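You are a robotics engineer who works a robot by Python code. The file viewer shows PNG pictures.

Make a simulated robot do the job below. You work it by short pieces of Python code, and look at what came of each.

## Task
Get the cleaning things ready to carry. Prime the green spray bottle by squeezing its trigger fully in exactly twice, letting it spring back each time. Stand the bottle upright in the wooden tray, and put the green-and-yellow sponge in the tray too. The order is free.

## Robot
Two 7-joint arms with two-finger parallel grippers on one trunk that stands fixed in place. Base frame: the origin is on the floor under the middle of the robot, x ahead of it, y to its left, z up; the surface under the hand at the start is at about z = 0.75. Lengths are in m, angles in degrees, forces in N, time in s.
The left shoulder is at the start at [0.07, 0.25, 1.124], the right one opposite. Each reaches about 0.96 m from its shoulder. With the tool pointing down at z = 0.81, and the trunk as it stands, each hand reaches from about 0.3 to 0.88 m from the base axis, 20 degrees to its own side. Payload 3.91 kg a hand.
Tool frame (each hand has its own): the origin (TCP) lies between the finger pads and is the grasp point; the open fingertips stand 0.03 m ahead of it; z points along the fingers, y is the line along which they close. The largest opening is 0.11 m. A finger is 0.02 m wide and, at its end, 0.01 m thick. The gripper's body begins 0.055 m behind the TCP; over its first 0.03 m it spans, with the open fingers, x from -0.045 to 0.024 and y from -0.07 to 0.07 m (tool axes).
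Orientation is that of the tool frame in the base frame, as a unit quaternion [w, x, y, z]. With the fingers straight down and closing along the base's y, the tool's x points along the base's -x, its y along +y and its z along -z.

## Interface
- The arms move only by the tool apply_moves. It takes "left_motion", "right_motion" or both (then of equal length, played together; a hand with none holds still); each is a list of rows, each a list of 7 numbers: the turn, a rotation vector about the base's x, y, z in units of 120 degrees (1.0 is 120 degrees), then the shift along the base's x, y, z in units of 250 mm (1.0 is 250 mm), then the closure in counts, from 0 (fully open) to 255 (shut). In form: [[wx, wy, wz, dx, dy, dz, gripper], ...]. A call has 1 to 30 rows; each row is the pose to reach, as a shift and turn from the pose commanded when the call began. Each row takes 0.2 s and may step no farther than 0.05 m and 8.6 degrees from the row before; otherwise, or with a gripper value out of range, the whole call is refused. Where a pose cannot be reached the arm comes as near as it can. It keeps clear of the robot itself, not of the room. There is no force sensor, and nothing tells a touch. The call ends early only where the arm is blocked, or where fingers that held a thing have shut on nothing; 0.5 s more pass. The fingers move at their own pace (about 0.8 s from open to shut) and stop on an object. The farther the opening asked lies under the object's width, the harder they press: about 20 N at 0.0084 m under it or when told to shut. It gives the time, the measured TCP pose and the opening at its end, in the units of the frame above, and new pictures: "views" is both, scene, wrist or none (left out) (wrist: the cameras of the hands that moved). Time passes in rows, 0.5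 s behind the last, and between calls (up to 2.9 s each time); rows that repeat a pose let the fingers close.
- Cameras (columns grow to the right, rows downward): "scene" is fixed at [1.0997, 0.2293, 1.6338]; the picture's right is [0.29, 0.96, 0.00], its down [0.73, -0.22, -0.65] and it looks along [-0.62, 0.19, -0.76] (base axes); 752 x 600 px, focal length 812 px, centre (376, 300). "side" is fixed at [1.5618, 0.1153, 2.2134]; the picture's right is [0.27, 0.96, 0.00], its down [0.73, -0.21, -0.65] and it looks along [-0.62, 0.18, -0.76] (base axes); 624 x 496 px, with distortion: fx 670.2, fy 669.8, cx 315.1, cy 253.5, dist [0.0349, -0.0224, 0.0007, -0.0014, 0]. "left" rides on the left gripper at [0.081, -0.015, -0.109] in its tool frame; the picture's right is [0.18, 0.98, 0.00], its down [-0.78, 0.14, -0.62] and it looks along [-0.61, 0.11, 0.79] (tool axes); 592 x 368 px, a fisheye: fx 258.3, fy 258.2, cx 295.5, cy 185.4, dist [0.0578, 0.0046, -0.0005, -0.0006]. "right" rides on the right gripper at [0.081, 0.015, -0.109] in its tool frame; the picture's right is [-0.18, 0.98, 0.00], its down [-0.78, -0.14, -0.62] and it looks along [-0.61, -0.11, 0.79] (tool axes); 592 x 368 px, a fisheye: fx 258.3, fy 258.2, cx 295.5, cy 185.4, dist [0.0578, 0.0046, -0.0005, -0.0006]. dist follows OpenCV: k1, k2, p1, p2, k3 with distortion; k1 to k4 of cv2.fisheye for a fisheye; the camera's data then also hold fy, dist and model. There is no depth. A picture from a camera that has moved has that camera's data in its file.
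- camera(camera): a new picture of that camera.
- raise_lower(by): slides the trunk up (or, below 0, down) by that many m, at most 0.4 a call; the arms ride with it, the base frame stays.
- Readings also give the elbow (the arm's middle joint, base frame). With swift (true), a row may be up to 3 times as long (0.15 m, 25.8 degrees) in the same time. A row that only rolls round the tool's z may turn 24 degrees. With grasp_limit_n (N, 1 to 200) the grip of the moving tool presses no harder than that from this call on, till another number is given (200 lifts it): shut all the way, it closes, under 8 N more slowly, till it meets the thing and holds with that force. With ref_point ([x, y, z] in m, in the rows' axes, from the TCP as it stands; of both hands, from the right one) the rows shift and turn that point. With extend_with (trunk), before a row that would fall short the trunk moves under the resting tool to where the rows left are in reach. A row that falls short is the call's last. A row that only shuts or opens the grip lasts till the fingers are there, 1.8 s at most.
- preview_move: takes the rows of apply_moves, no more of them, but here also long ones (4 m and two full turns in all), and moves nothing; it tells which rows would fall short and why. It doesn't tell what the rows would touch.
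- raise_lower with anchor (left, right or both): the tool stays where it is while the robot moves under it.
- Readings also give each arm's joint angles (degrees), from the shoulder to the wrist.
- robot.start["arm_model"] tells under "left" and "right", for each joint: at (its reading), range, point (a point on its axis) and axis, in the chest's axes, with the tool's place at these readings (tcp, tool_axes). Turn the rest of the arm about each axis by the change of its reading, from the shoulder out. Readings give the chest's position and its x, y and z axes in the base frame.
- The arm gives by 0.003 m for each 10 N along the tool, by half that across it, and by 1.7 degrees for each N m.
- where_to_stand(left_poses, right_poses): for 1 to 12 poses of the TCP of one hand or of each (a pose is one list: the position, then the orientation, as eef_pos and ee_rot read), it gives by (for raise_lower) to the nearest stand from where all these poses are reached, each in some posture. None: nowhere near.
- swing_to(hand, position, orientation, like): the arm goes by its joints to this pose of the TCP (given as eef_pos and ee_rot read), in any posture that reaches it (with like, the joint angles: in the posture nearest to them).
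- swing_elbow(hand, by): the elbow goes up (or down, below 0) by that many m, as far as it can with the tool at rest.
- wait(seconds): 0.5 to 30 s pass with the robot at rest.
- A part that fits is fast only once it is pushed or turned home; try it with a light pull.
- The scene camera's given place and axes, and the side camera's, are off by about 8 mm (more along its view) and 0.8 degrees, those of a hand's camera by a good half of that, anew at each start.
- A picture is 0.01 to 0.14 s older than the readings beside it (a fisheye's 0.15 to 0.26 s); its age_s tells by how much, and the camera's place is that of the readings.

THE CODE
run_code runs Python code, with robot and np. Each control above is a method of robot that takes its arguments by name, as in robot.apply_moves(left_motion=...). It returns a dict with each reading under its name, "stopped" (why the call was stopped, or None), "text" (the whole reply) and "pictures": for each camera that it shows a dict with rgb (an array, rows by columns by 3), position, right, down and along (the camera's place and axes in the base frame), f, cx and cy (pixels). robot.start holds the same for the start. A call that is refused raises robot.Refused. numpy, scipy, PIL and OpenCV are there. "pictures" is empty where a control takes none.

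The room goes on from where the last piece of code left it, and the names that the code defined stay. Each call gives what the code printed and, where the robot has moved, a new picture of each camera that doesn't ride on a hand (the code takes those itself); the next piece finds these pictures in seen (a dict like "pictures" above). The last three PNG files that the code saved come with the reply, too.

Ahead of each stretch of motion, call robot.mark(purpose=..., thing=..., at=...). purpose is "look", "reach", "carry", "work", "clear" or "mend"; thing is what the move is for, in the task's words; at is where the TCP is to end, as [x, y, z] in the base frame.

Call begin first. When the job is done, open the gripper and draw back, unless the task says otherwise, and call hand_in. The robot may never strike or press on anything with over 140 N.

Request:
begin()

```text
The code runs in /workdir/runs/start0.
time: 0.0
left_eef_pos: [0.3391, 0.4269, 1.0882]
left_ee_rot: [-0.001, 0.0, 1.0, 0.0]
left_finger_gap: 0.1103
left_joint angles: [1.0, 88.8, 29.9, 131.5, 110.6, -113.5, 45.5]
left_elbow: [0.0866, 0.649, 1.1245]
right_eef_pos: [0.5854, 0.1102, 1.1112]
right_ee_rot: [-0.001, 0.0, 1.0, -0.001]
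right_finger_gap: 0.11
right_joint angles: [91.9, -3.4, -63.7, 71.4, 82.9, -115.3, 73.6]
right_elbow: [0.4662, -0.2058, 1.1464]
trunk travel left (down, up): [-0.559, 0.381]
chest position: [0.0037, 0.0036, 1.1244]
chest axes: [[1.0, 0.0004, -0.0032], [-0.0004, 1.0, -0.0021], [0.0032, 0.0022, 1.0]]
at 0 s; pictures: scene, side
```

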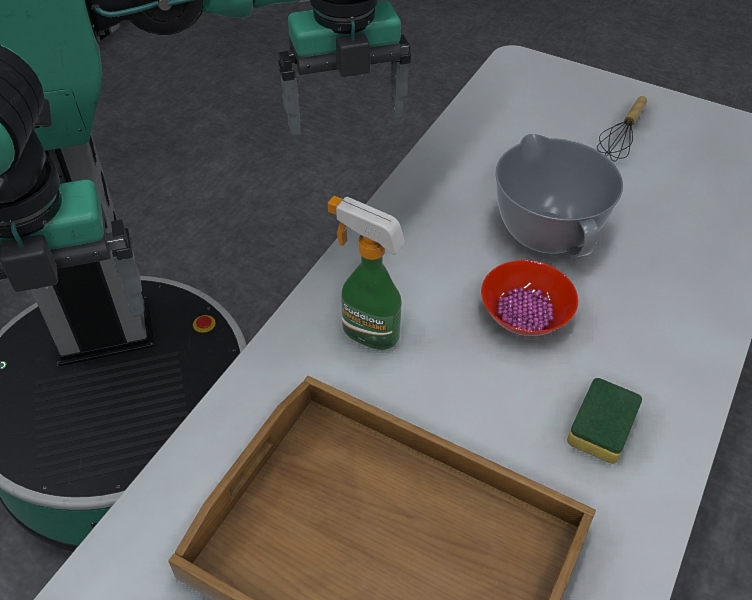

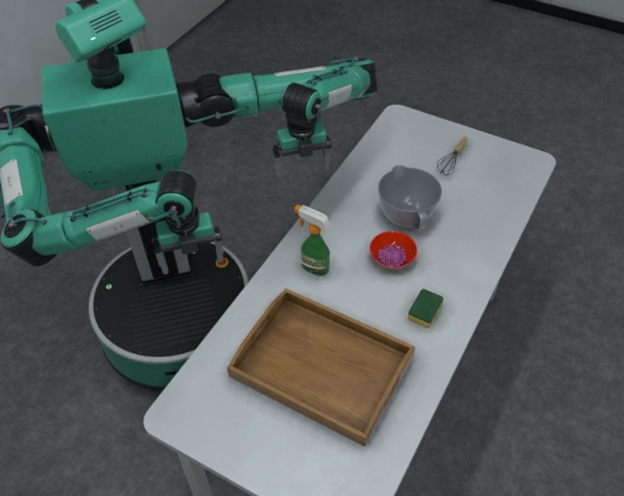

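```python
import cv2, json
from PIL import Image
print(robot.start.keys())
print(robot.start['arm_model'])
P={}
for c in ['scene','side','left','right']:
    r=robot.camera(camera=c)
    p=r['pictures'][c]
    P[c]=p
    print(c,{k:v for k,v in p.items() if k!='rgb'})
Image.fromarray(P['left']['rgb']).resize((1184,736),Image.LANCZOS).save('l.png')
Image.fromarray(P['right']['rgb']).resize((1184,736),Image.LANCZOS).save('r.png')
Image.fromarray(P['scene']['rgb']).crop((300,180,440,360)).resize((840,1080),Image.LANCZOS).save('s.png')
```

```text
dict_keys(['stopped', 'text', 'time', 'left_eef_pos', 'left_ee_rot', 'left_finger_gap', 'left_joint angles', 'left_elbow', 'right_eef_pos', 'right_ee_rot', 'right_finger_gap', 'right_joint angles', 'right_elbow', 'trunk travel left (down, up)', 'chest position', 'chest axes', 'pictures', 'arm_model'])
{'left': {'at': [1.02, 88.77, 29.94, 131.49, 110.55, -113.53, 45.47], 'range': [[-66.0, 170.0], [-23.0, 147.0], [-147.0, 147.0], [2.0, 144.0], [-164.0, 164.0], [-115.0, 115.0], [-172.0, 172.0]], 'point': [[0.0663, 0.172, 0.0009], [0.0663, 0.2476, 0.0011], [0.0664, 0.3676, -0.0012], [0.0836, 0.6477, 0.0037], [0.1709, 0.5852, 0.0576], [0.3321, 0.4204, 0.1583], [0.3324, 0.4206, 0.1033]], 'axis': [[0.0, -1.0, -0.0021], [0.9998, 0.0, 0.021], [-0.0004, -0.9998, 0.0193], [0.5172, -0.0168, -0.8557], [-0.6409, 0.6551, -0.4001], [-0.7128, -0.7014, -0.0068], [-0.0055, -0.0041, 1.0]], 'slides': [False, False, False, False, False, False, False], 'tcp': [0.3332, 0.4212, -0.0317], 'tool_axes': [[-1.0, -0.0002, -0.0055], [-0.0002, 1.0, 0.0041], [0.0055, 0.0041, -1.0]]}, 'right': {'at': [91.89, -3.37, -63.67, 71.4, 82.9, -115.31, 73.57], 'range': [[-66.0, 170.0], [-23.0, 147.0], [-147.0, 147.0], [2.0, 144.0], [-164.0, 164.0], [-115.0, 115.0], [-172.0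, 172.0]], 'point': [[0.0663, -0.1768, 0.0002], [0.0663, -0.2524, 0.0], [0.1861, -0.2454, 0.0044], [0.464, -0.2111, 0.0234], [0.5133, -0.1131, 0.0724], [0.577, 0.1047, 0.181], [0.5773, 0.1049, 0.126]], 'axis': [[0.0, -1.0, -0.0021], [0.0362, 0.0021, -0.9993], [0.9976, 0.0587, 0.0363], [-0.0064, -0.4447, 0.8956], [0.253, 0.8658, 0.4317], [0.9592, -0.2826, 0.0045], [0.0056, 0.0033, -1.0]], 'slides': [False, False, False, False, False, False, False], 'tcp': [0.5781, 0.1053, -0.009], 'tool_axes': [[-1.0, -0.0004, -0.0056], [-0.0004, 1.0, 0.0032], [0.0056, 0.0033, -1.0]]}}
scene {'position': array([1.0997, 0.2293, 1.6338]), 'right': array([0.287 , 0.9579, 0.    ]), 'down': array([ 0.7268, -0.2178, -0.6514]), 'along': array([-0.624 ,  0.187 , -0.7587]), 'f': 812.3, 'cx': 376.0, 'cy': 300.0, 'age_s': 0.055}
side {'position': array([1.5618, 0.1153, 2.2134]), 'right': array([0.2734, 0.9619, 0.    ]), 'down': array([ 0.734 , -0.2086, -0.6463]), 'along': array([-0.6217,  0.1767, -0.7631]), 'f': 670.2, 'cx': 315.1, 'cy': 253.5, 'fy': 669.8, 'dist': array([ 0.0349, -0.0224,  0.0007, -0.0014,  0.    ]), 'model': 'radial', 'age_s': 0.05}
left {'position': array([0.26  , 0.412 , 1.1978]), 'right': array([-1.789e-01,  9.839e-01, -4.000e-04]), 'down': array([0.7766, 0.1415, 0.6139]), 'along': array([ 0.604 ,  0.1096, -0.7893]), 'f': 258.3, 'cx': 295.5, 'cy': 185.4, 'fy': 258.2, 'dist': array([ 0.0578,  0.0046, -0.0005, -0.0006]), 'model': 'fisheye', 'age_s': 0.22}
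right {'position': array([0.5048, 0.1252, 1.2189]), 'right': array([ 1.778e-01,  9.840e-01, -8.000e-04]), 'down': array([ 0.7753, -0.1396,  0.6159]), 'along': array([ 0.6059, -0.1101, -0.7878]), 'f': 258.3, 'cx': 295.5, 'cy': 185.4, 'fy': 258.2, 'dist': array([ 0.0578,  0.0046, -0.0005, -0.0006]), 'model': 'fisheye', 'age_s': 0.182}
at 0 s; pictures: l.png, r.png, s.png
```

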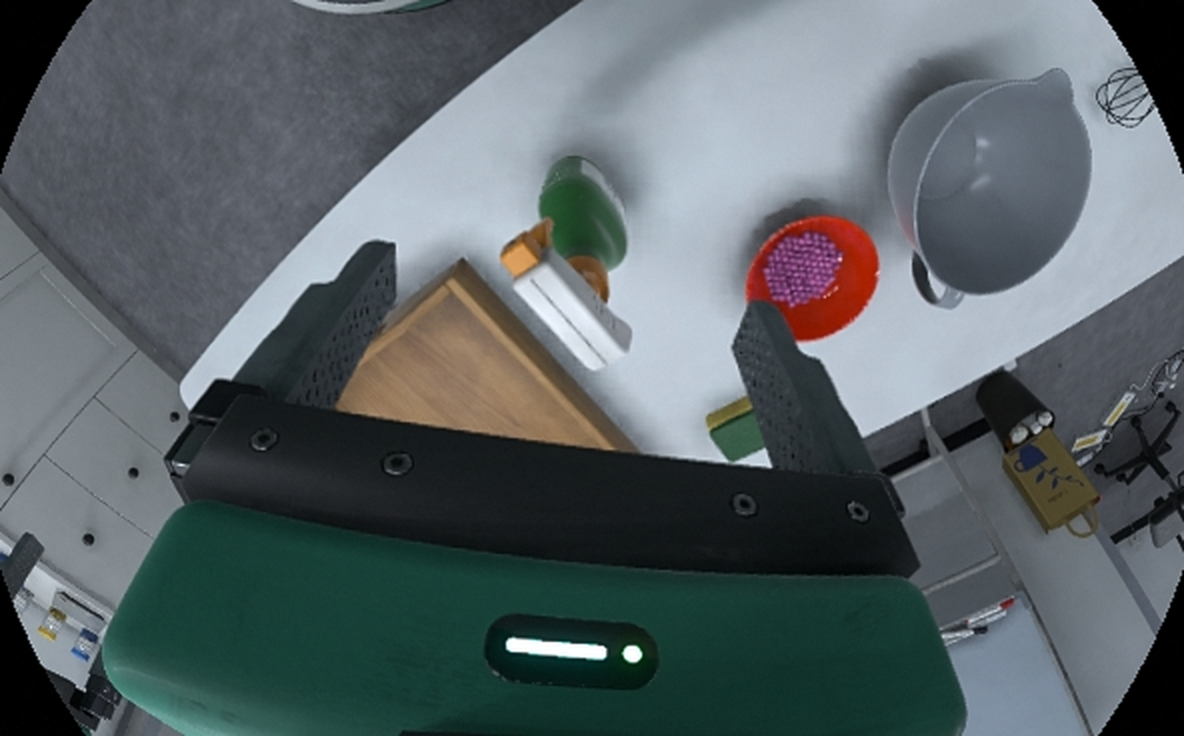

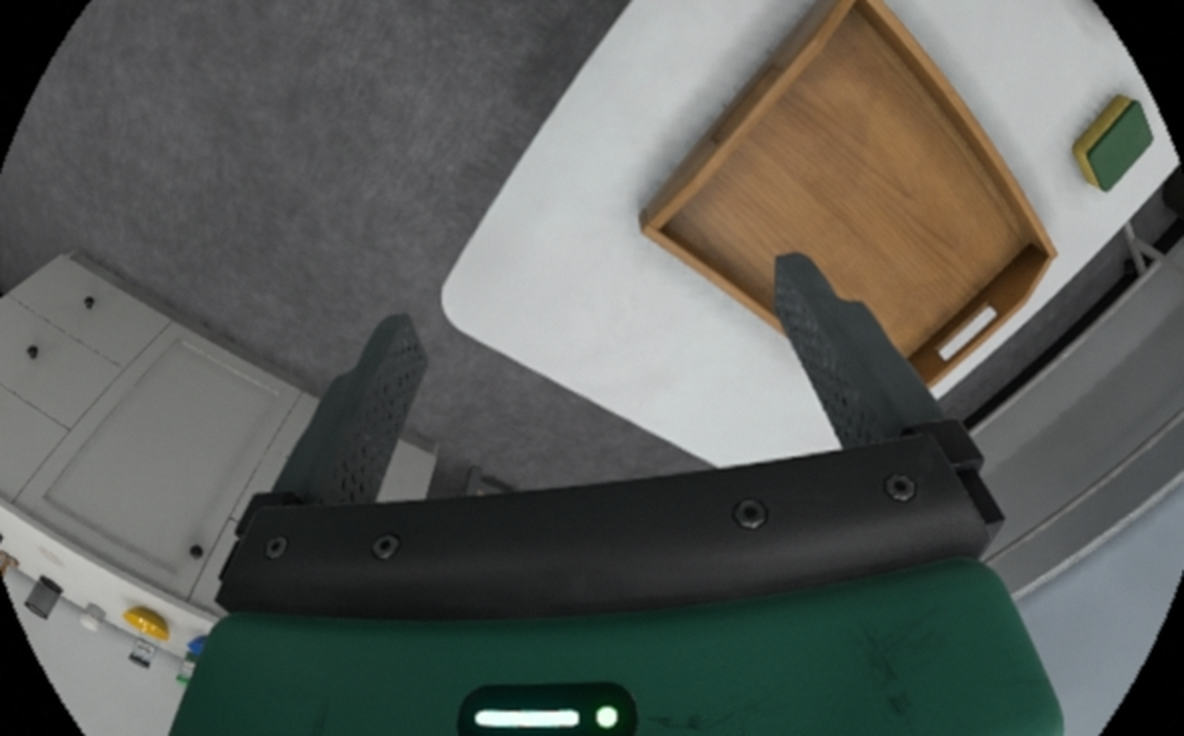

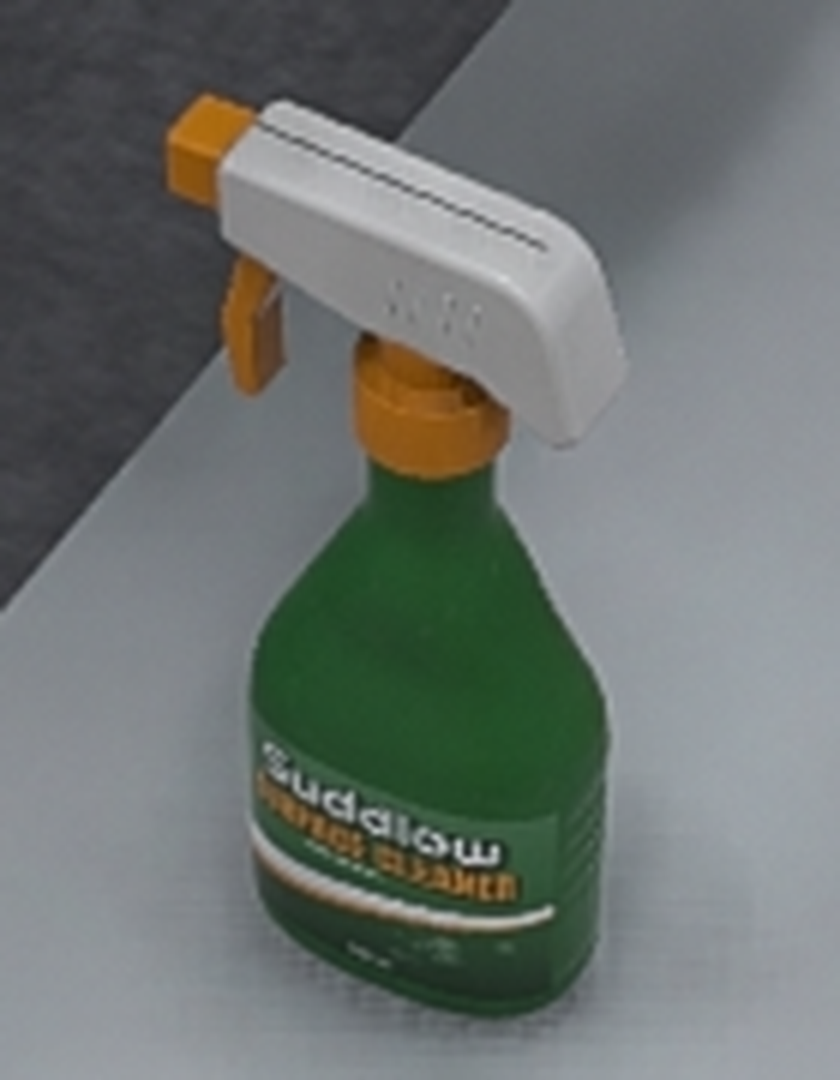

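```python
from scipy.spatial.transform import Rotation as Rot
from scipy.optimize import least_squares
def Kof(p): return np.array([[p['f'],0,p['cx']],[0,p.get('fy',p['f']),p['cy']],[0,0,1.]])
def Rof(p): return np.array([p['right'],p['down'],p['along']],float)
def ray(p,uv):
    uv=np.array(uv,float).reshape(-1,1,2)
    m=p.get('model')
    if m=='fisheye': n=cv2.fisheye.undistortPoints(uv,Kof(p),np.array(p['dist'],float))
    elif m=='radial': n=cv2.undistortPoints(uv,Kof(p),np.array(p['dist'],float))
    else: n=cv2.undistortPoints(uv,Kof(p),None)
    n=n.reshape(2); d=Rof(p).T@np.array([n[0],n[1],1]); return d/np.linalg.norm(d)
def proj(p,X):
    X=np.array(X,float).reshape(-1,3); c=(X-p['position'])@Rof(p).T
    m=p.get('model')
    if m=='fisheye':
        r=np.hypot(c[:,0],c[:,1]); th=np.arctan2(r,c[:,2]); k=p['dist']
        td=th*(1+k[0]*th**2+k[1]*th**4+k[2]*th**6+k[3]*th**8)
        return np.c_[p['f']*td*c[:,0]/r+p['cx'],p['fy']*td*c[:,1]/r+p['cy']]
    u,_=cv2.projectPoints(c.reshape(-1,1,3),np.zeros(3),np.zeros(3),Kof(p),np.array(p['dist'],float) if m=='radial' else None)
    return u.reshape(-1,2)
def onz(p,uv,z):
    d=ray(p,uv); return p['position']+d*(z-p['position'][2])/d[2]
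def tri(obs):
    A=np.zeros((3,3));b=np.zeros(3)
    for p,uv in obs:
        d=ray(p,uv);M=np.eye(3)-np.outer(d,d);A+=M;b+=M@p['position']
    X=np.linalg.solve(A,b)
    return X.round(4),[np.round(proj(p,X)[0]-uv,1) for p,uv in obs]
def avg(c,n=6):
    ps=[robot.camera(camera=c)['pictures'][c] for i in range(n)]
    p=dict(ps[-1]); p['rgb']=np.mean([q['rgb'].astype(float) for q in ps],0).round().astype(np.uint8); return p
def crop(p,box,s,name=None,step=10,pts=None,gain=1.0):
    x0,y0,x1,y1=box
    im=cv2.resize(p['rgb'][y0:y1,x0:x1],None,fx=s,fy=s,interpolation=cv2.INTER_CUBIC)
    im=np.clip(im.astype(float)*gain,0,255).astype(np.uint8).copy()
    for x in range((x0//step+1)*step,x1,step):
        X=int((x-x0+.5)*s); cv2.line(im,(X,0),(X,8),(255,255,0),1); cv2.putText(im,str(x),(X-12,20),0,0.38,(255,255,0),1)
        for y in range((y0//step+1)*step,y1,step):
            cv2.circle(im,(X,int((y-y0+.5)*s)),1,(0,255,255),-1)
    for y in range((y0//step+1)*step,y1,step):
        Y=int((y-y0+.5)*s); cv2.line(im,(0,Y),(8,Y),(255,255,0),1); cv2.putText(im,str(y),(10,Y+4),0,0.38,(255,255,0),1)
    if pts is not None:
        for u in proj(p,pts):
            cv2.circle(im,(int((u[0]-x0+.5)*s),int((u[1]-y0+.5)*s)),2,(255,0,255),-1)
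    if name: Image.fromarray(im).save(name)
    return im
for c in P: P[c]=avg(c)
crop(P['scene'],(315,185,415,285),10,'a.png')
crop(P['left'],(235,70,335,195),8,'b.png')
crop(P['side'],(280,195,350,285),11,'c.png')
```

```text
at 0 s; pictures: a.png, b.png, c.png
```

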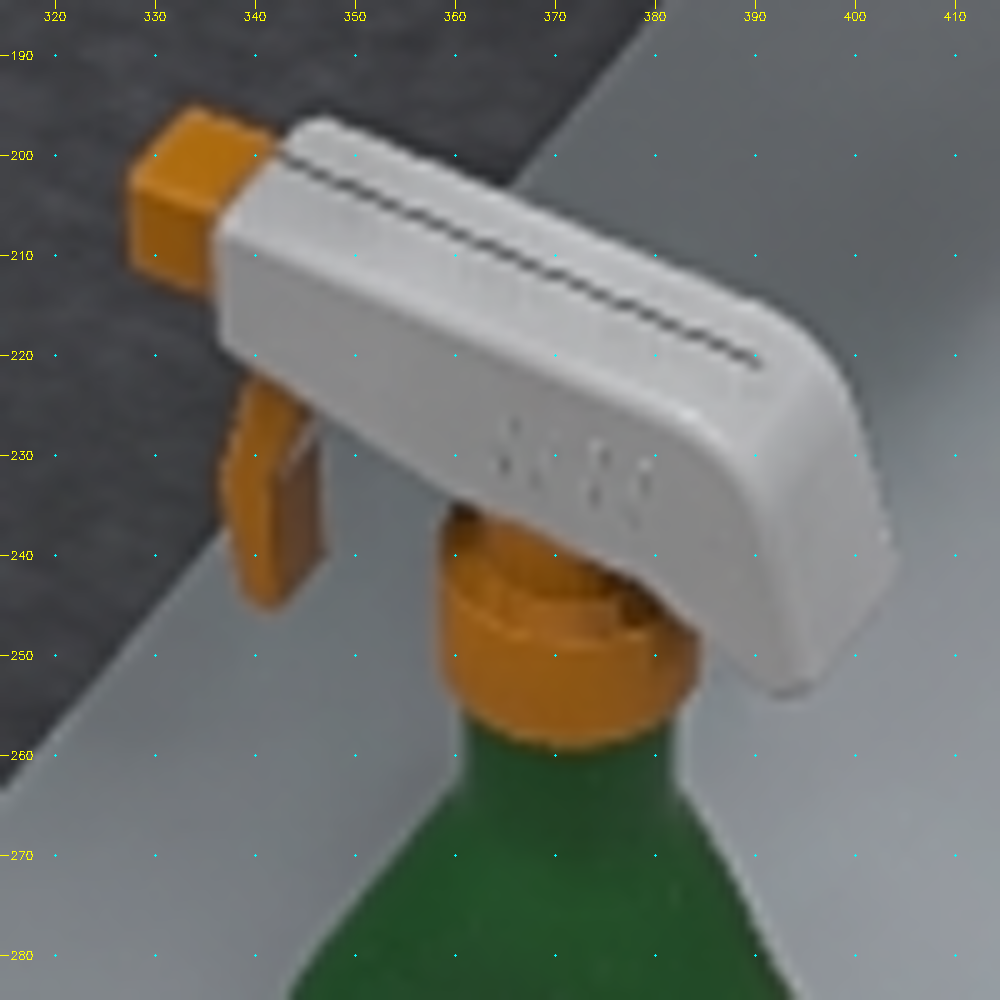

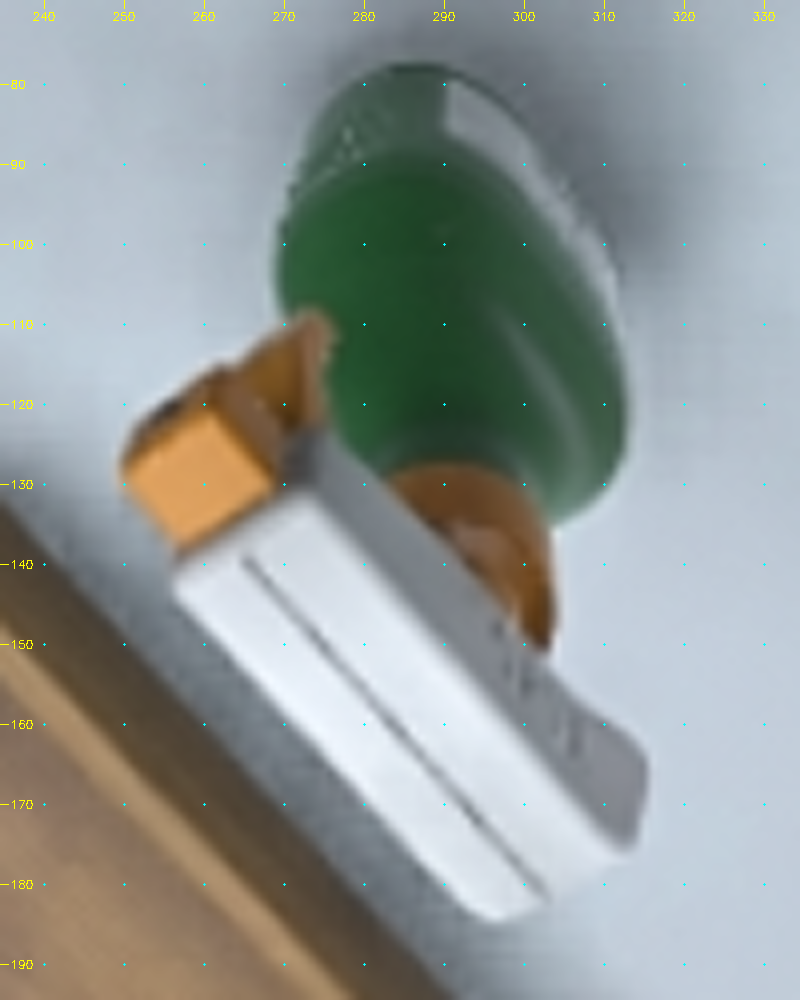

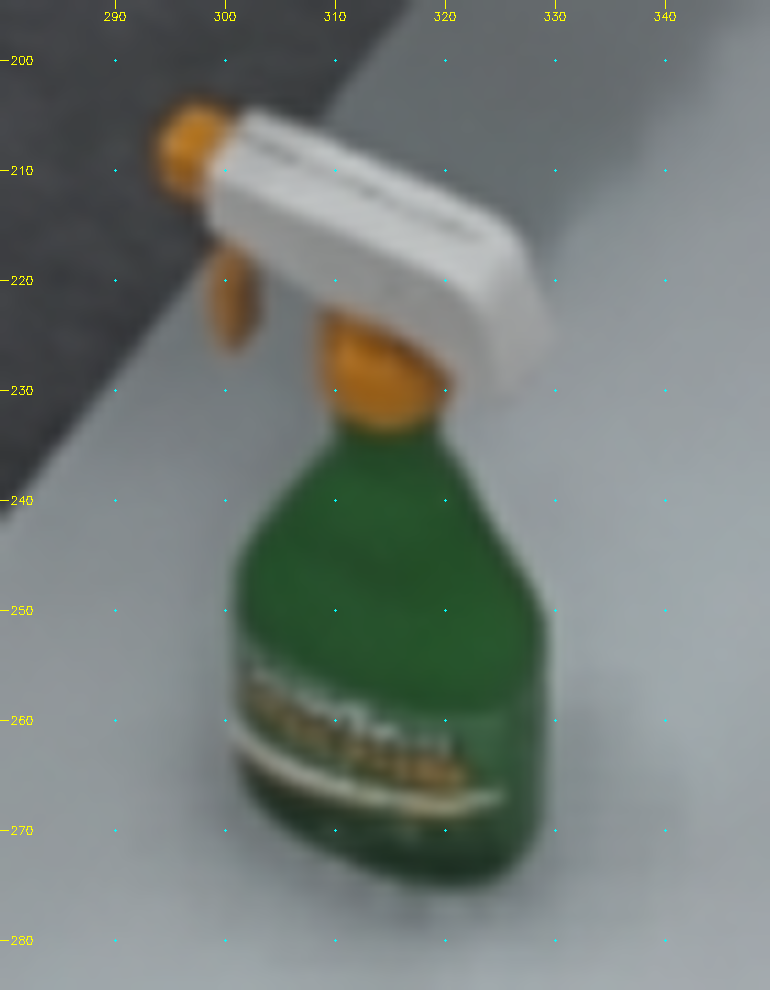

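```python
S,D,L,R=P['scene'],P['side'],P['left'],P['right']
print(tri([(S,(342.5,200.5)),(L,(264.8,139)),(D,(301.5,207))]))
print(tri([(S,(390.6,221)),(L,(302.8,181.5)),(D,(323.5,216.3))]))
def tile(ims,name,cols=3):
    h=max(i.shape[0] for i in ims);w=max(i.shape[1] for i in ims)
    rows=(len(ims)+cols-1)//cols
    o=np.zeros((h*rows,w*cols,3),np.uint8)
    for k,i in enumerate(ims): o[(k//cols)*h:(k//cols)*h+i.shape[0],(k%cols)*w:(k%cols)*w+i.shape[1]]=i
    Image.fromarray(o).save(name)
def cc(p,u,v,r=25,s=8,**k):
    H,W=p['rgb'].shape[:2]
    x0=int(min(max(u-r,0),W-2*r));y0=int(min(max(v-r,0),H-2*r))
    return crop(p,(x0,y0,x0+2*r,y0+2*r),s,**k)
tile([cc(S,308,385),cc(S,588,515),cc(S,178,560),cc(D,287,295),cc(D,410,350),cc(D,233,370),cc(D,366,438),cc(L,230,138),cc(R,326,112)],'a.png')
tile([cc(S,604,420,50,5),cc(D,425,308,25,10),cc(R,557,72,31,8),cc(L,368,214,25,10),cc(R,520,128,25,10),cc(R,430,10,25,10)],'b.png')
tile([cc(S,293,115,gain=2),cc(S,400,95,gain=2),cc(S,140,315,gain=2),cc(D,280,165,gain=2),cc(D,326,160,gain=2),cc(D,222,265,gain=2)],'c.png')
```

```text
(array([0.3851, 0.4057, 0.966 ]), [array([ 3.7, -1.7]), array([2.5, 0.8]), array([-2.8,  0.9])])
(array([0.4321, 0.4526, 0.9636]), [array([ 4.2, -2.7]), array([0.9, 0.1]), array([-2.3,  1.4])])
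at 0 s; pictures: a.png, b.png, c.png
```

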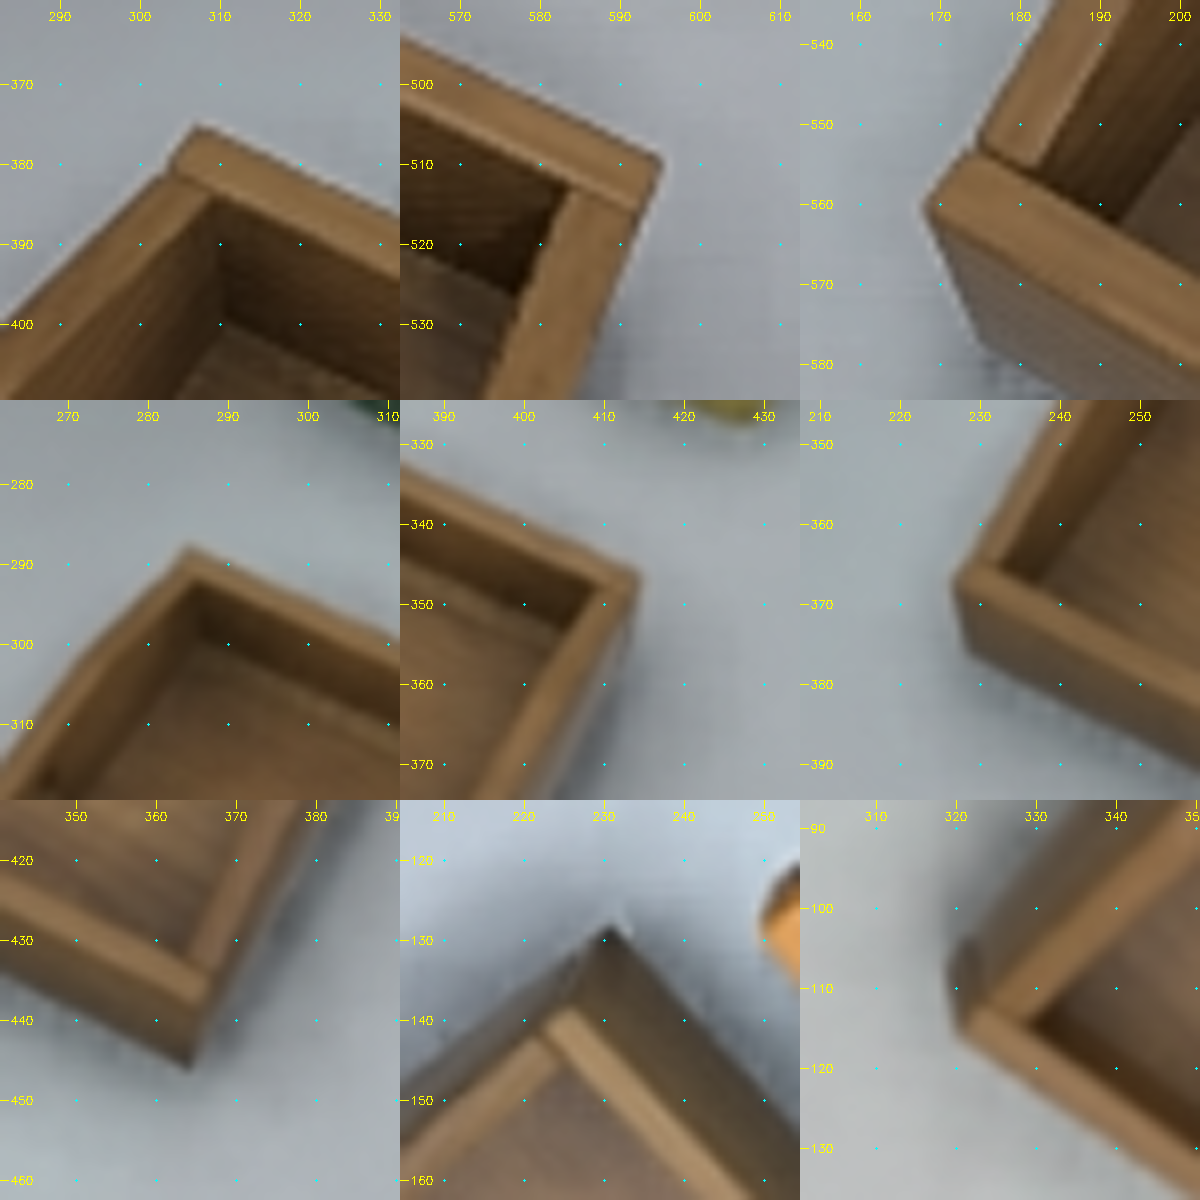

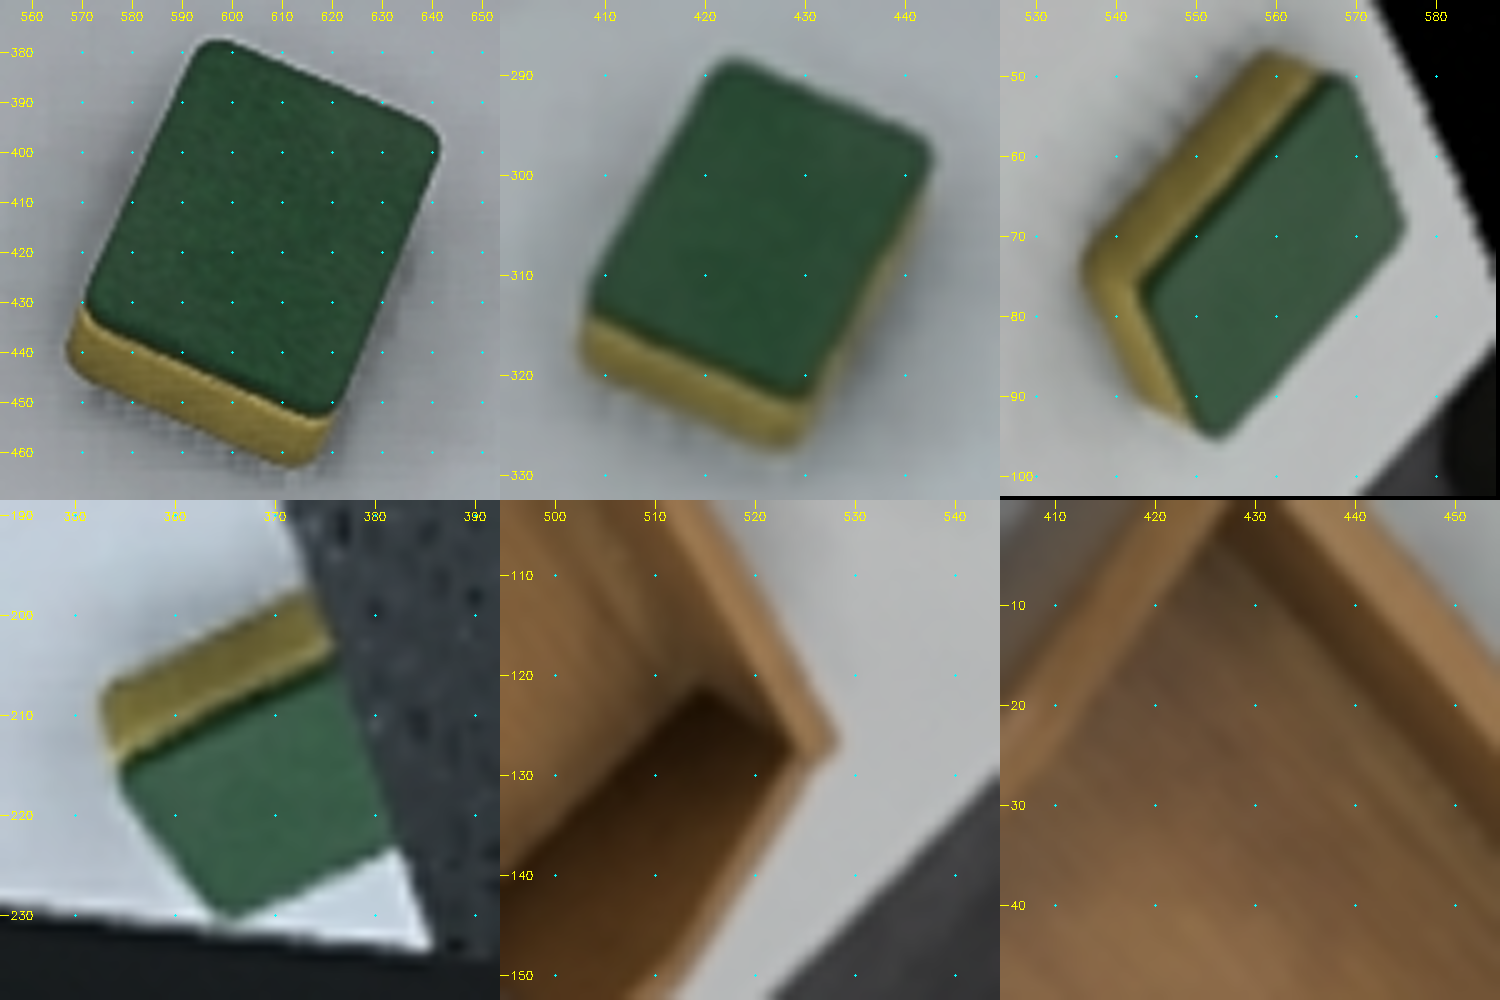

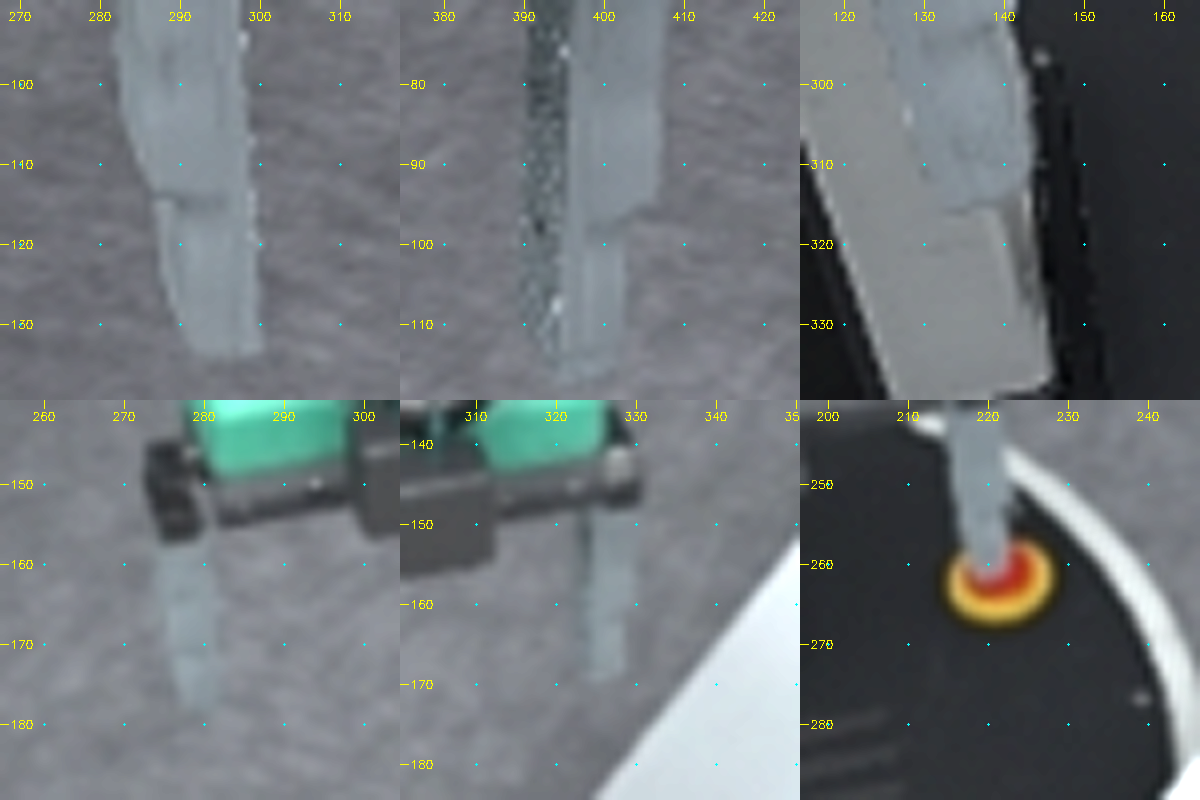

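```python
obs={
'A':{'scene':(307,375),'side':(285.3,287.8),'left':(225.8,138.3)},
'B':{'scene':(595.5,509.5),'side':(414.8,346.3),'right':(528.7,126.5)},
'C':{'scene':(168,560),'side':(226.5,368),'right':(320.3,115)},
'Cb':{'scene':(175.5,577.5),'side':(228.7,376.3)},
'sp':{'scene':(607,413.3),'side':(426,304.5),'right':(560.3,73)},
'spc':{'scene':(618.5,450.5),'side':(429.3,321.3),'right':(552.2,95.3),'left':(365.5,230.5)},
's1':{'scene':(342.5,200.5),'side':(301.5,207),'left':(264.8,139)},
's2':{'scene':(390.6,221),'side':(323.5,216.3),'left':(302.8,181.5)},
'n1':{'scene':(327.5,202),'left':(249.8,128.5)},
'n2':{'scene':(334,195),'left':(261,120.7)},
'f1':{'scene':(295.5,133.5),'side':(279.5,178)},
'f2':{'scene':(398.3,117),'side':(326.5,170)},
'f3':{'scene':(137,315.5),'side':(220,262)},
}
lp=np.array(robot.start['left_eef_pos']);rp=np.array(robot.start['right_eef_pos'])
known={'f1':lp+[.007,-.06,-.03],'f2':lp+[.007,.06,-.03],'f3':rp+[.007,.06,-.03]}
cams=['scene','side','left','right']
def adj(p,x):
    q=dict(p);Rm=Rof(p); U,_,Vt=np.linalg.svd(Rm); Rm=U@Vt
    q['position']=p['position']+Rm.T@x[:3]
    R2=Rot.from_rotvec(x[3:]).as_matrix()@Rm
    q['right'],q['down'],q['along']=R2; return q
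names=list(obs)
X0=np.array([tri([(P[c],uv) for c,uv in obs[n].items()])[0] for n in names])
def res(x):
    cs={c:adj(P[c],x[6*i:6*i+6]) for i,c in enumerate(cams)}
    X=dict(zip(names,x[24:].reshape(-1,3)));r=[]
    for n in names:
        for c,uv in obs[n].items(): r+=list((proj(cs[c],X[n])[0]-uv)/0.5)
    for n in known: r+=list((X[n]-known[n])/0.002)
    for i,c in enumerate(cams):
        s=1 if i<2 else .55
        r+=list(x[6*i:6*i+3]/(np.array([.005,.005,.008])*s))+list(x[6*i+3:6*i+6]/(np.radians(.5)*s))
    r+=[(X['A'][2]-X['B'][2])/.0005,(X['A'][2]-X['C'][2])/.0005,(X['s1'][2]-X['s2'][2])/.001,(X['n1'][2]-X['n2'][2])/.0005,(X['sp'][2]-X['spc'][2])/.0005]
    r+=list((X['C'][:2]-X['Cb'][:2])/.0005)+[(X['Cb'][2]-.75)/.005]
    return np.array(r)
sol=least_squares(res,np.r_[np.zeros(24),X0.ravel()])
print(sol.cost, np.abs(sol.fun).max())
CX={c:sol.x[6*i:6*i+6] for i,c in enumerate(cams)}
for c in cams: print(c,CX[c][:3].round(4),np.degrees(CX[c][3:]).round(2))
X=dict(zip(names,sol.x[24:].reshape(-1,3)))
for n in names: print(n,X[n].round(4))
S,D,L,R=[adj(P[c],CX[c]) for c in cams]
u=X['s1']-X['s2'];print(np.degrees(np.arctan2(u[1],u[0])))
print('E',onz(D,(366,438),X['A'][2]))
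for uv in [(595,375.5),(644,396),(620,452),(569.5,430.5)]: print(onz(S,uv,X['sp'][2]))
```

```text
17.823952817477046 1.8238762589097504
scene [ 0.0013 -0.0017  0.0121] [-0.82 -0.38  0.83]
side [ 0.001  -0.0043 -0.005 ] [-0.14  0.18 -0.21]
left [0.005  0.0025 0.0011] [ 0.08  0.12 -0.16]
right [-0.0001 -0.0004  0.003 ] [-0.03  0.07  0.2 ]
A [0.4882 0.3318 0.7957]
B [0.7557 0.5987 0.7958]
C [0.6843 0.1353 0.7956]
Cb [0.6844 0.1354 0.7507]
sp [0.6363 0.6771 0.7829]
spc [0.6881 0.6661 0.783 ]
s1 [0.381  0.4089 0.9766]
s2 [0.4272 0.455  0.9748]
n1 [0.3741 0.3925 0.973 ]
n2 [0.3642 0.4026 0.973 ]
f1 [0.3454 0.3647 1.0583]
f2 [0.3466 0.4867 1.0581]
f3 [0.5926 0.1692 1.0808]
-135.05471255247778
E [0.95175232 0.40261571 0.79567586]
[0.57982621 0.68887716 0.78294566]
[0.62567441 0.73420158 0.78294566]
[0.69059485 0.66668174 0.78294566]
[0.64662738 0.6214043  0.78294566]
at 0 s; pictures: none, as the robot has not moved
```

```python
U=np.array([-1,-1,0])/2**.5; V=np.array([1,-1,0])/2**.5; Z=np.array([0,0,1.])
O=X['s1'].copy();O[2]=0
def onv(p,uv,v,O_=None):
    O_=O if O_ is None else O_
    d=ray(p,uv);t=(v-(p['position']-O_)@V)/(d@V);Q=p['position']+t*d-O_
    return np.round([Q@U,Q@V,Q[2]],4)
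print('collar sides',onv(S,(358.3,246),0),onv(S,(384.5,250),0),onv(S,(371.4,248),0))
print('neck',onv(S,(361,260),0),onv(S,(382,260),0),onv(S,(371.5,260),0))
ax=onv(S,(371.45,254),0)[0]
O=O+U*ax;print('axis',O)
def rect(p,v,name=None,ur=(-.06,.075),zr=(.87,.99),s=7000,gain=1.3,O_=None):
    O_=O if O_ is None else O_
    us=np.arange(ur[1],ur[0],-1/s);zs=np.arange(zr[1],zr[0],-1/s)
    uu,zz=np.meshgrid(us,zs)
    Q=O_+uu.reshape(-1,1)*U+v*V+zz.reshape(-1,1)*Z
    m=proj(p,Q).reshape(*uu.shape,2).astype(np.float32)
    im=cv2.remap(p['rgb'],m[...,0],m[...,1],cv2.INTER_CUBIC)
    im=np.clip(im*gain,0,255).astype(np.uint8)
    for a in np.arange(np.ceil(ur[0]*100),ur[1]*100):
        x=int((ur[1]-a/100)*s);cv2.putText(im,str(int(a*10)),(x-8,12),0,.4,(255,255,0),1)
        for b in np.arange(np.ceil(zr[0]*100),zr[1]*100):
            y=int((zr[1]-b/100)*s);cv2.circle(im,(x,y),1,(0,255,255),-1);cv2.putText(im,str(int(b*10)),(0,y+4),0,.4,(255,255,0),1)
    if name: Image.fromarray(im).save(name)
    return im
rect(S,.007,'a.png');rect(S,.013,'b.png');rect(L,-.007,'c.png',gain=1.2)
```

```text
collar sides [-0.0217  0.      0.9116] [-0.0585  0.      0.9227] [-0.0403  0.      0.9172]
neck [-0.0256  0.      0.8886] [-0.0555  0.      0.9037] [-0.0407  0.      0.8962]
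axis [0.40965466 0.43750088 0.        ]
at 0 s; pictures: a.png, b.png, c.png
```

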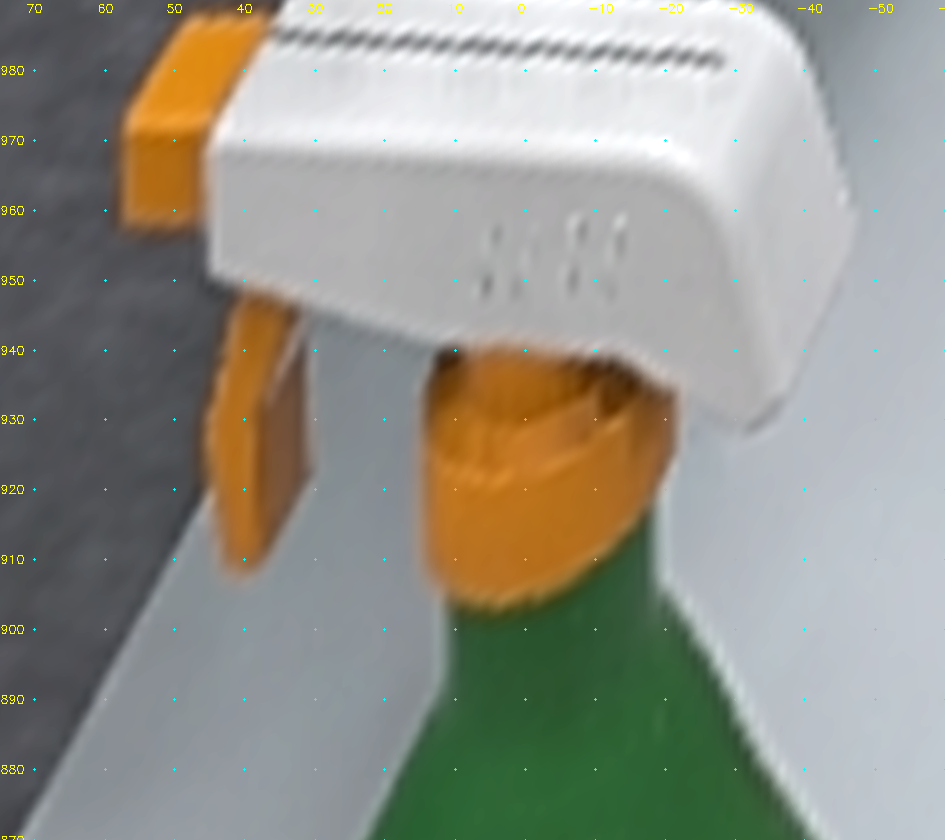

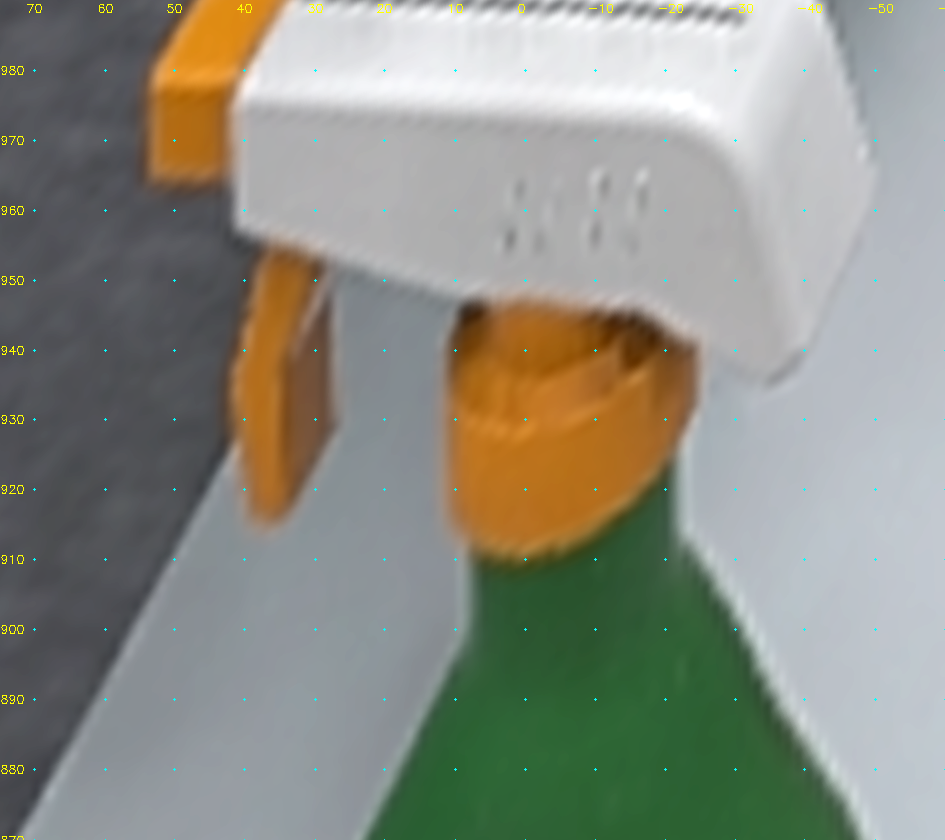

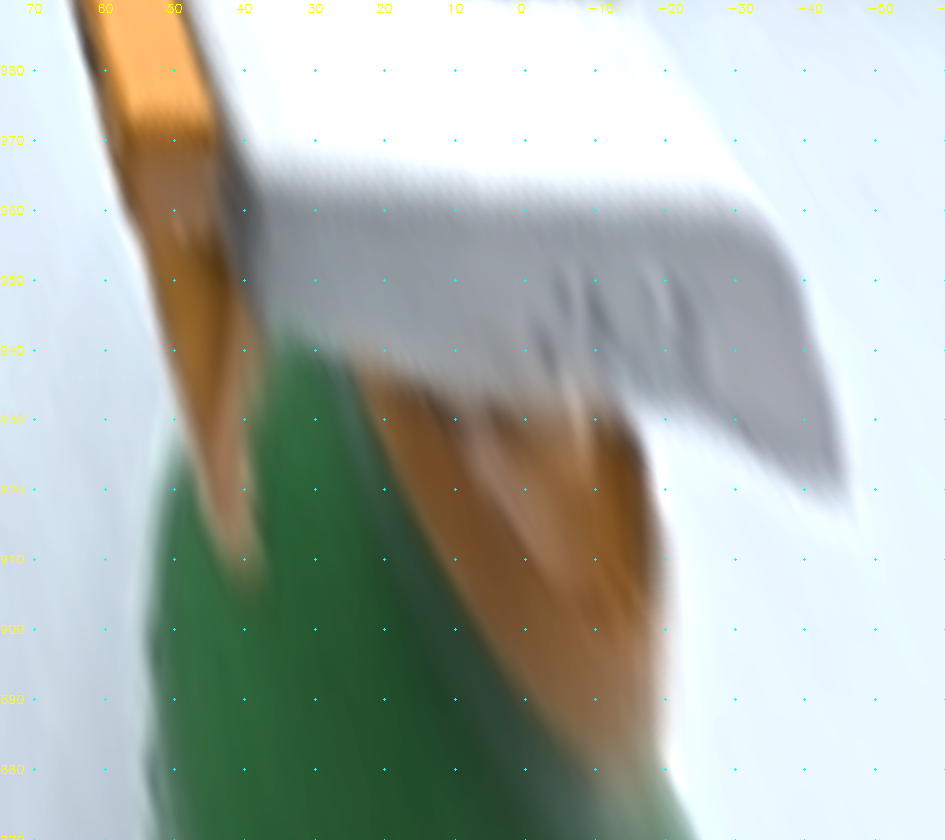

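```python
def q2R(q): return Rot.from_quat([q[1],q[2],q[3],q[0]])
def R2q(r): q=r.as_quat(); return [float(q[3]),float(q[0]),float(q[1]),float(q[2])]
DOWN=Rot.from_matrix(np.diag([-1.,1,-1]))
def Rdown(yaw): return Rot.from_euler('z',yaw,degrees=True)*DOWN
def Rside(phi,up=1,pitch=0):
    a=np.radians(phi);b=np.radians(pitch)
    z=np.array([np.cos(a)*np.cos(b),np.sin(a)*np.cos(b),-np.sin(b)]);y=up*np.array([np.sin(a),-np.cos(a),0]);x=np.cross(y,z)
    return Rot.from_matrix(np.c_[x,y,z])
AM=robot.start['arm_model'];CP=np.array(robot.start['chest position']);CA=np.array(robot.start['chest axes']).T
def fk(h,q):
    m=AM[h];Rm=np.eye(3);t=np.zeros(3);pts=[]
    for i in range(7):
        p=np.array(m['point'][i]);a=np.array(m['axis'][i]);a/=np.linalg.norm(a)
        pts.append(CP+CA@(Rm@p+t))
        r=Rot.from_rotvec(a*np.radians(q[i]-m['at'][i])).as_matrix()
        t=Rm@(p-r@p)+t;Rm=Rm@r
    return CP+CA@(Rm@np.array(m['tcp'])+t),Rot.from_matrix(CA@Rm@np.array(m['tool_axes']).T),np.array(pts)
def ik(h,p,r,q0,w=1e-4):
    lo,hi=np.array(AM[h]['range']).T;q0=np.clip(q0,lo+.1,hi-.1)
    def f(q):
        a,b,_=fk(h,q);return np.r_[a-p,.2*(b*r.inv()).as_rotvec(),w*(q-q0)]
    s=least_squares(f,q0,bounds=(lo,hi));return s.x,np.linalg.norm(s.fun[:6])
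st=robot.start
def row(p0,r0,p,r,g): return [float(v) for v in np.r_[np.degrees((r*r0.inv()).as_rotvec())/120,(np.array(p)-p0)/.25,g]]
rp=np.array(st['right_eef_pos']);rr=q2R(st['right_ee_rot'])
T=np.array([.665,.311,.92])
for up in (1,-1):
  for phi in (0,20,45,90,110,135):
    r=Rside(phi,up);d=r.apply([0,0,1])
    q=np.array(st['right_joint angles']);rv=(r*rr.inv()).as_rotvec();em=0
    for s in np.linspace(0,1,15)[1:]:
        q,e=ik('right',rp+(T-.08*d-rp)*s,Rot.from_rotvec(rv*s)*rr,q);em=max(em,e)
    q,e=ik('right',T,r,q)
    print(up,phi,np.degrees(np.linalg.norm(rv)).round(),q.round(),round(em,3),round(e,3),fk('right',q)[2][3].round(2))
    print('   ',robot.preview_move(right_motion=[row(rp,rr,T-.08*d,r,0),row(rp,rr,T,r,0)])['text'])
```

```text
1 0 180.0 [ 63. -23. -90.  56. -27. -77. -85.] 0.056 0.019 [ 0.39 -0.07  0.96]
    right hand would fall short: row 1, 2 (row 1: joint 2, 6 at its end (1 is at the shoulder); short by 0.196 m and 127.0 degrees; no clear posture reaches the last pose from here; it does with the tool turned by [0.0, 0.0, 15.0] degrees about the base axes; with extend_with the robot looks for a place from which the rows are in reach)
1 20 166.0 [ 28. -23. -35.  72.   3. -14. 172.] 0.075 0.084 [ 0.25 -0.08  0.81]
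    right hand would fall short: row 1, 2 (row 1: the arm would meet the robot's body; short by 0.059 m and 38.0 degrees; another posture of the arm reaches the last pose; with extend_with the robot looks for a place from which the rows are in reach)
1 45 149.0 [ 32. -23. -38.  69.  12. -17. 172.] 0.0 0.007 [ 0.28 -0.08  0.83]
    every row is in reach
1 90 120.0 [ 51. -20. -33.  44.  99. -53.  97.] 0.0 0.0 [ 0.37 -0.1   0.9 ]
    every row is in reach
1 110 109.0 [ 69. -23. -63.  14. 145. -72.  79.] 0.006 0.015 [ 0.41 -0.08  1.01]
    right hand would fall short: row 1, 2 (row 1: joint 2, 4 at its end (1 is at the shoulder); short by 0.014 m and 6.0 degrees; the last pose is in reach with the trunk moved by -0.1 m; with extend_with the robot looks for a place from which the rows are in reach)
1 135 98.0 [ 73. -23. -81.  12. 159. -85.  78.] 0.089 0.072 [ 0.42 -0.07  1.02]
    right hand would fall short: row 1, 2 (row 1: joint 2 at its end (1 is at the shoulder); short by 0.152 m and 54.0 degrees; no clear posture reaches the last pose from here; with extend_with the robot looks for a place from which the rows are in reach)
-1 0 90.0 [ 63. -23. -90.  56. -27. -77.  95.] 0.011 0.019 [ 0.39 -0.07  0.96]
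    right hand would fall short: row 1, 2 (row 1: the arm would meet the robot's body; short by 0.025 m and 8.0 degrees; no clear posture reaches the last pose from here; it does with the tool turned by [0.0, 11.0, 11.0] degrees about the base axes; with extend_with the robot looks for a place from which the rows are in reach)
-1 20 92.0 [  78.  -19. -109.   63.  -13.  -66.  110.] 0.0 0.0 [ 0.43 -0.1   1.04]
    every row is in reach
-1 45 99.0 [ 61.  -8. -83.  68. -32. -30.  92.] 0.0 0.0 [ 0.42 -0.18  0.94]
    every row is in reach
-1 90 120.0 [ 53. -18. -41.  44. 109. -49. -84.] 0.0 0.0 [ 0.38 -0.12  0.91]
    every row is in reach
-1 110 132.0 [  69.  -23.  -63.   14.  145.  -72. -101.] 0.006 0.015 [ 0.41 -0.08  1.01]
    right hand would fall short: row 1, 2 (row 1: the arm is stretched; short by 0.004 m and 2.0 degrees; the last pose is in reach with the trunk moved by -0.1 m; with extend_with the robot looks for a place from which the rows are in reach)
-1 135 149.0 [  73.  -23.  -77.   12.  155.  -85. -101.] 0.088 0.072 [ 0.42 -0.07  1.02]
    right hand would fall short: row 1, 2 (row 1: the arm is stretched; short by 0.061 m and 33.0 degrees; no clear posture reaches the last pose from here; with extend_with the robot looks for a place from which the rows are in reach)
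at 0 s; pictures: scene, side
```

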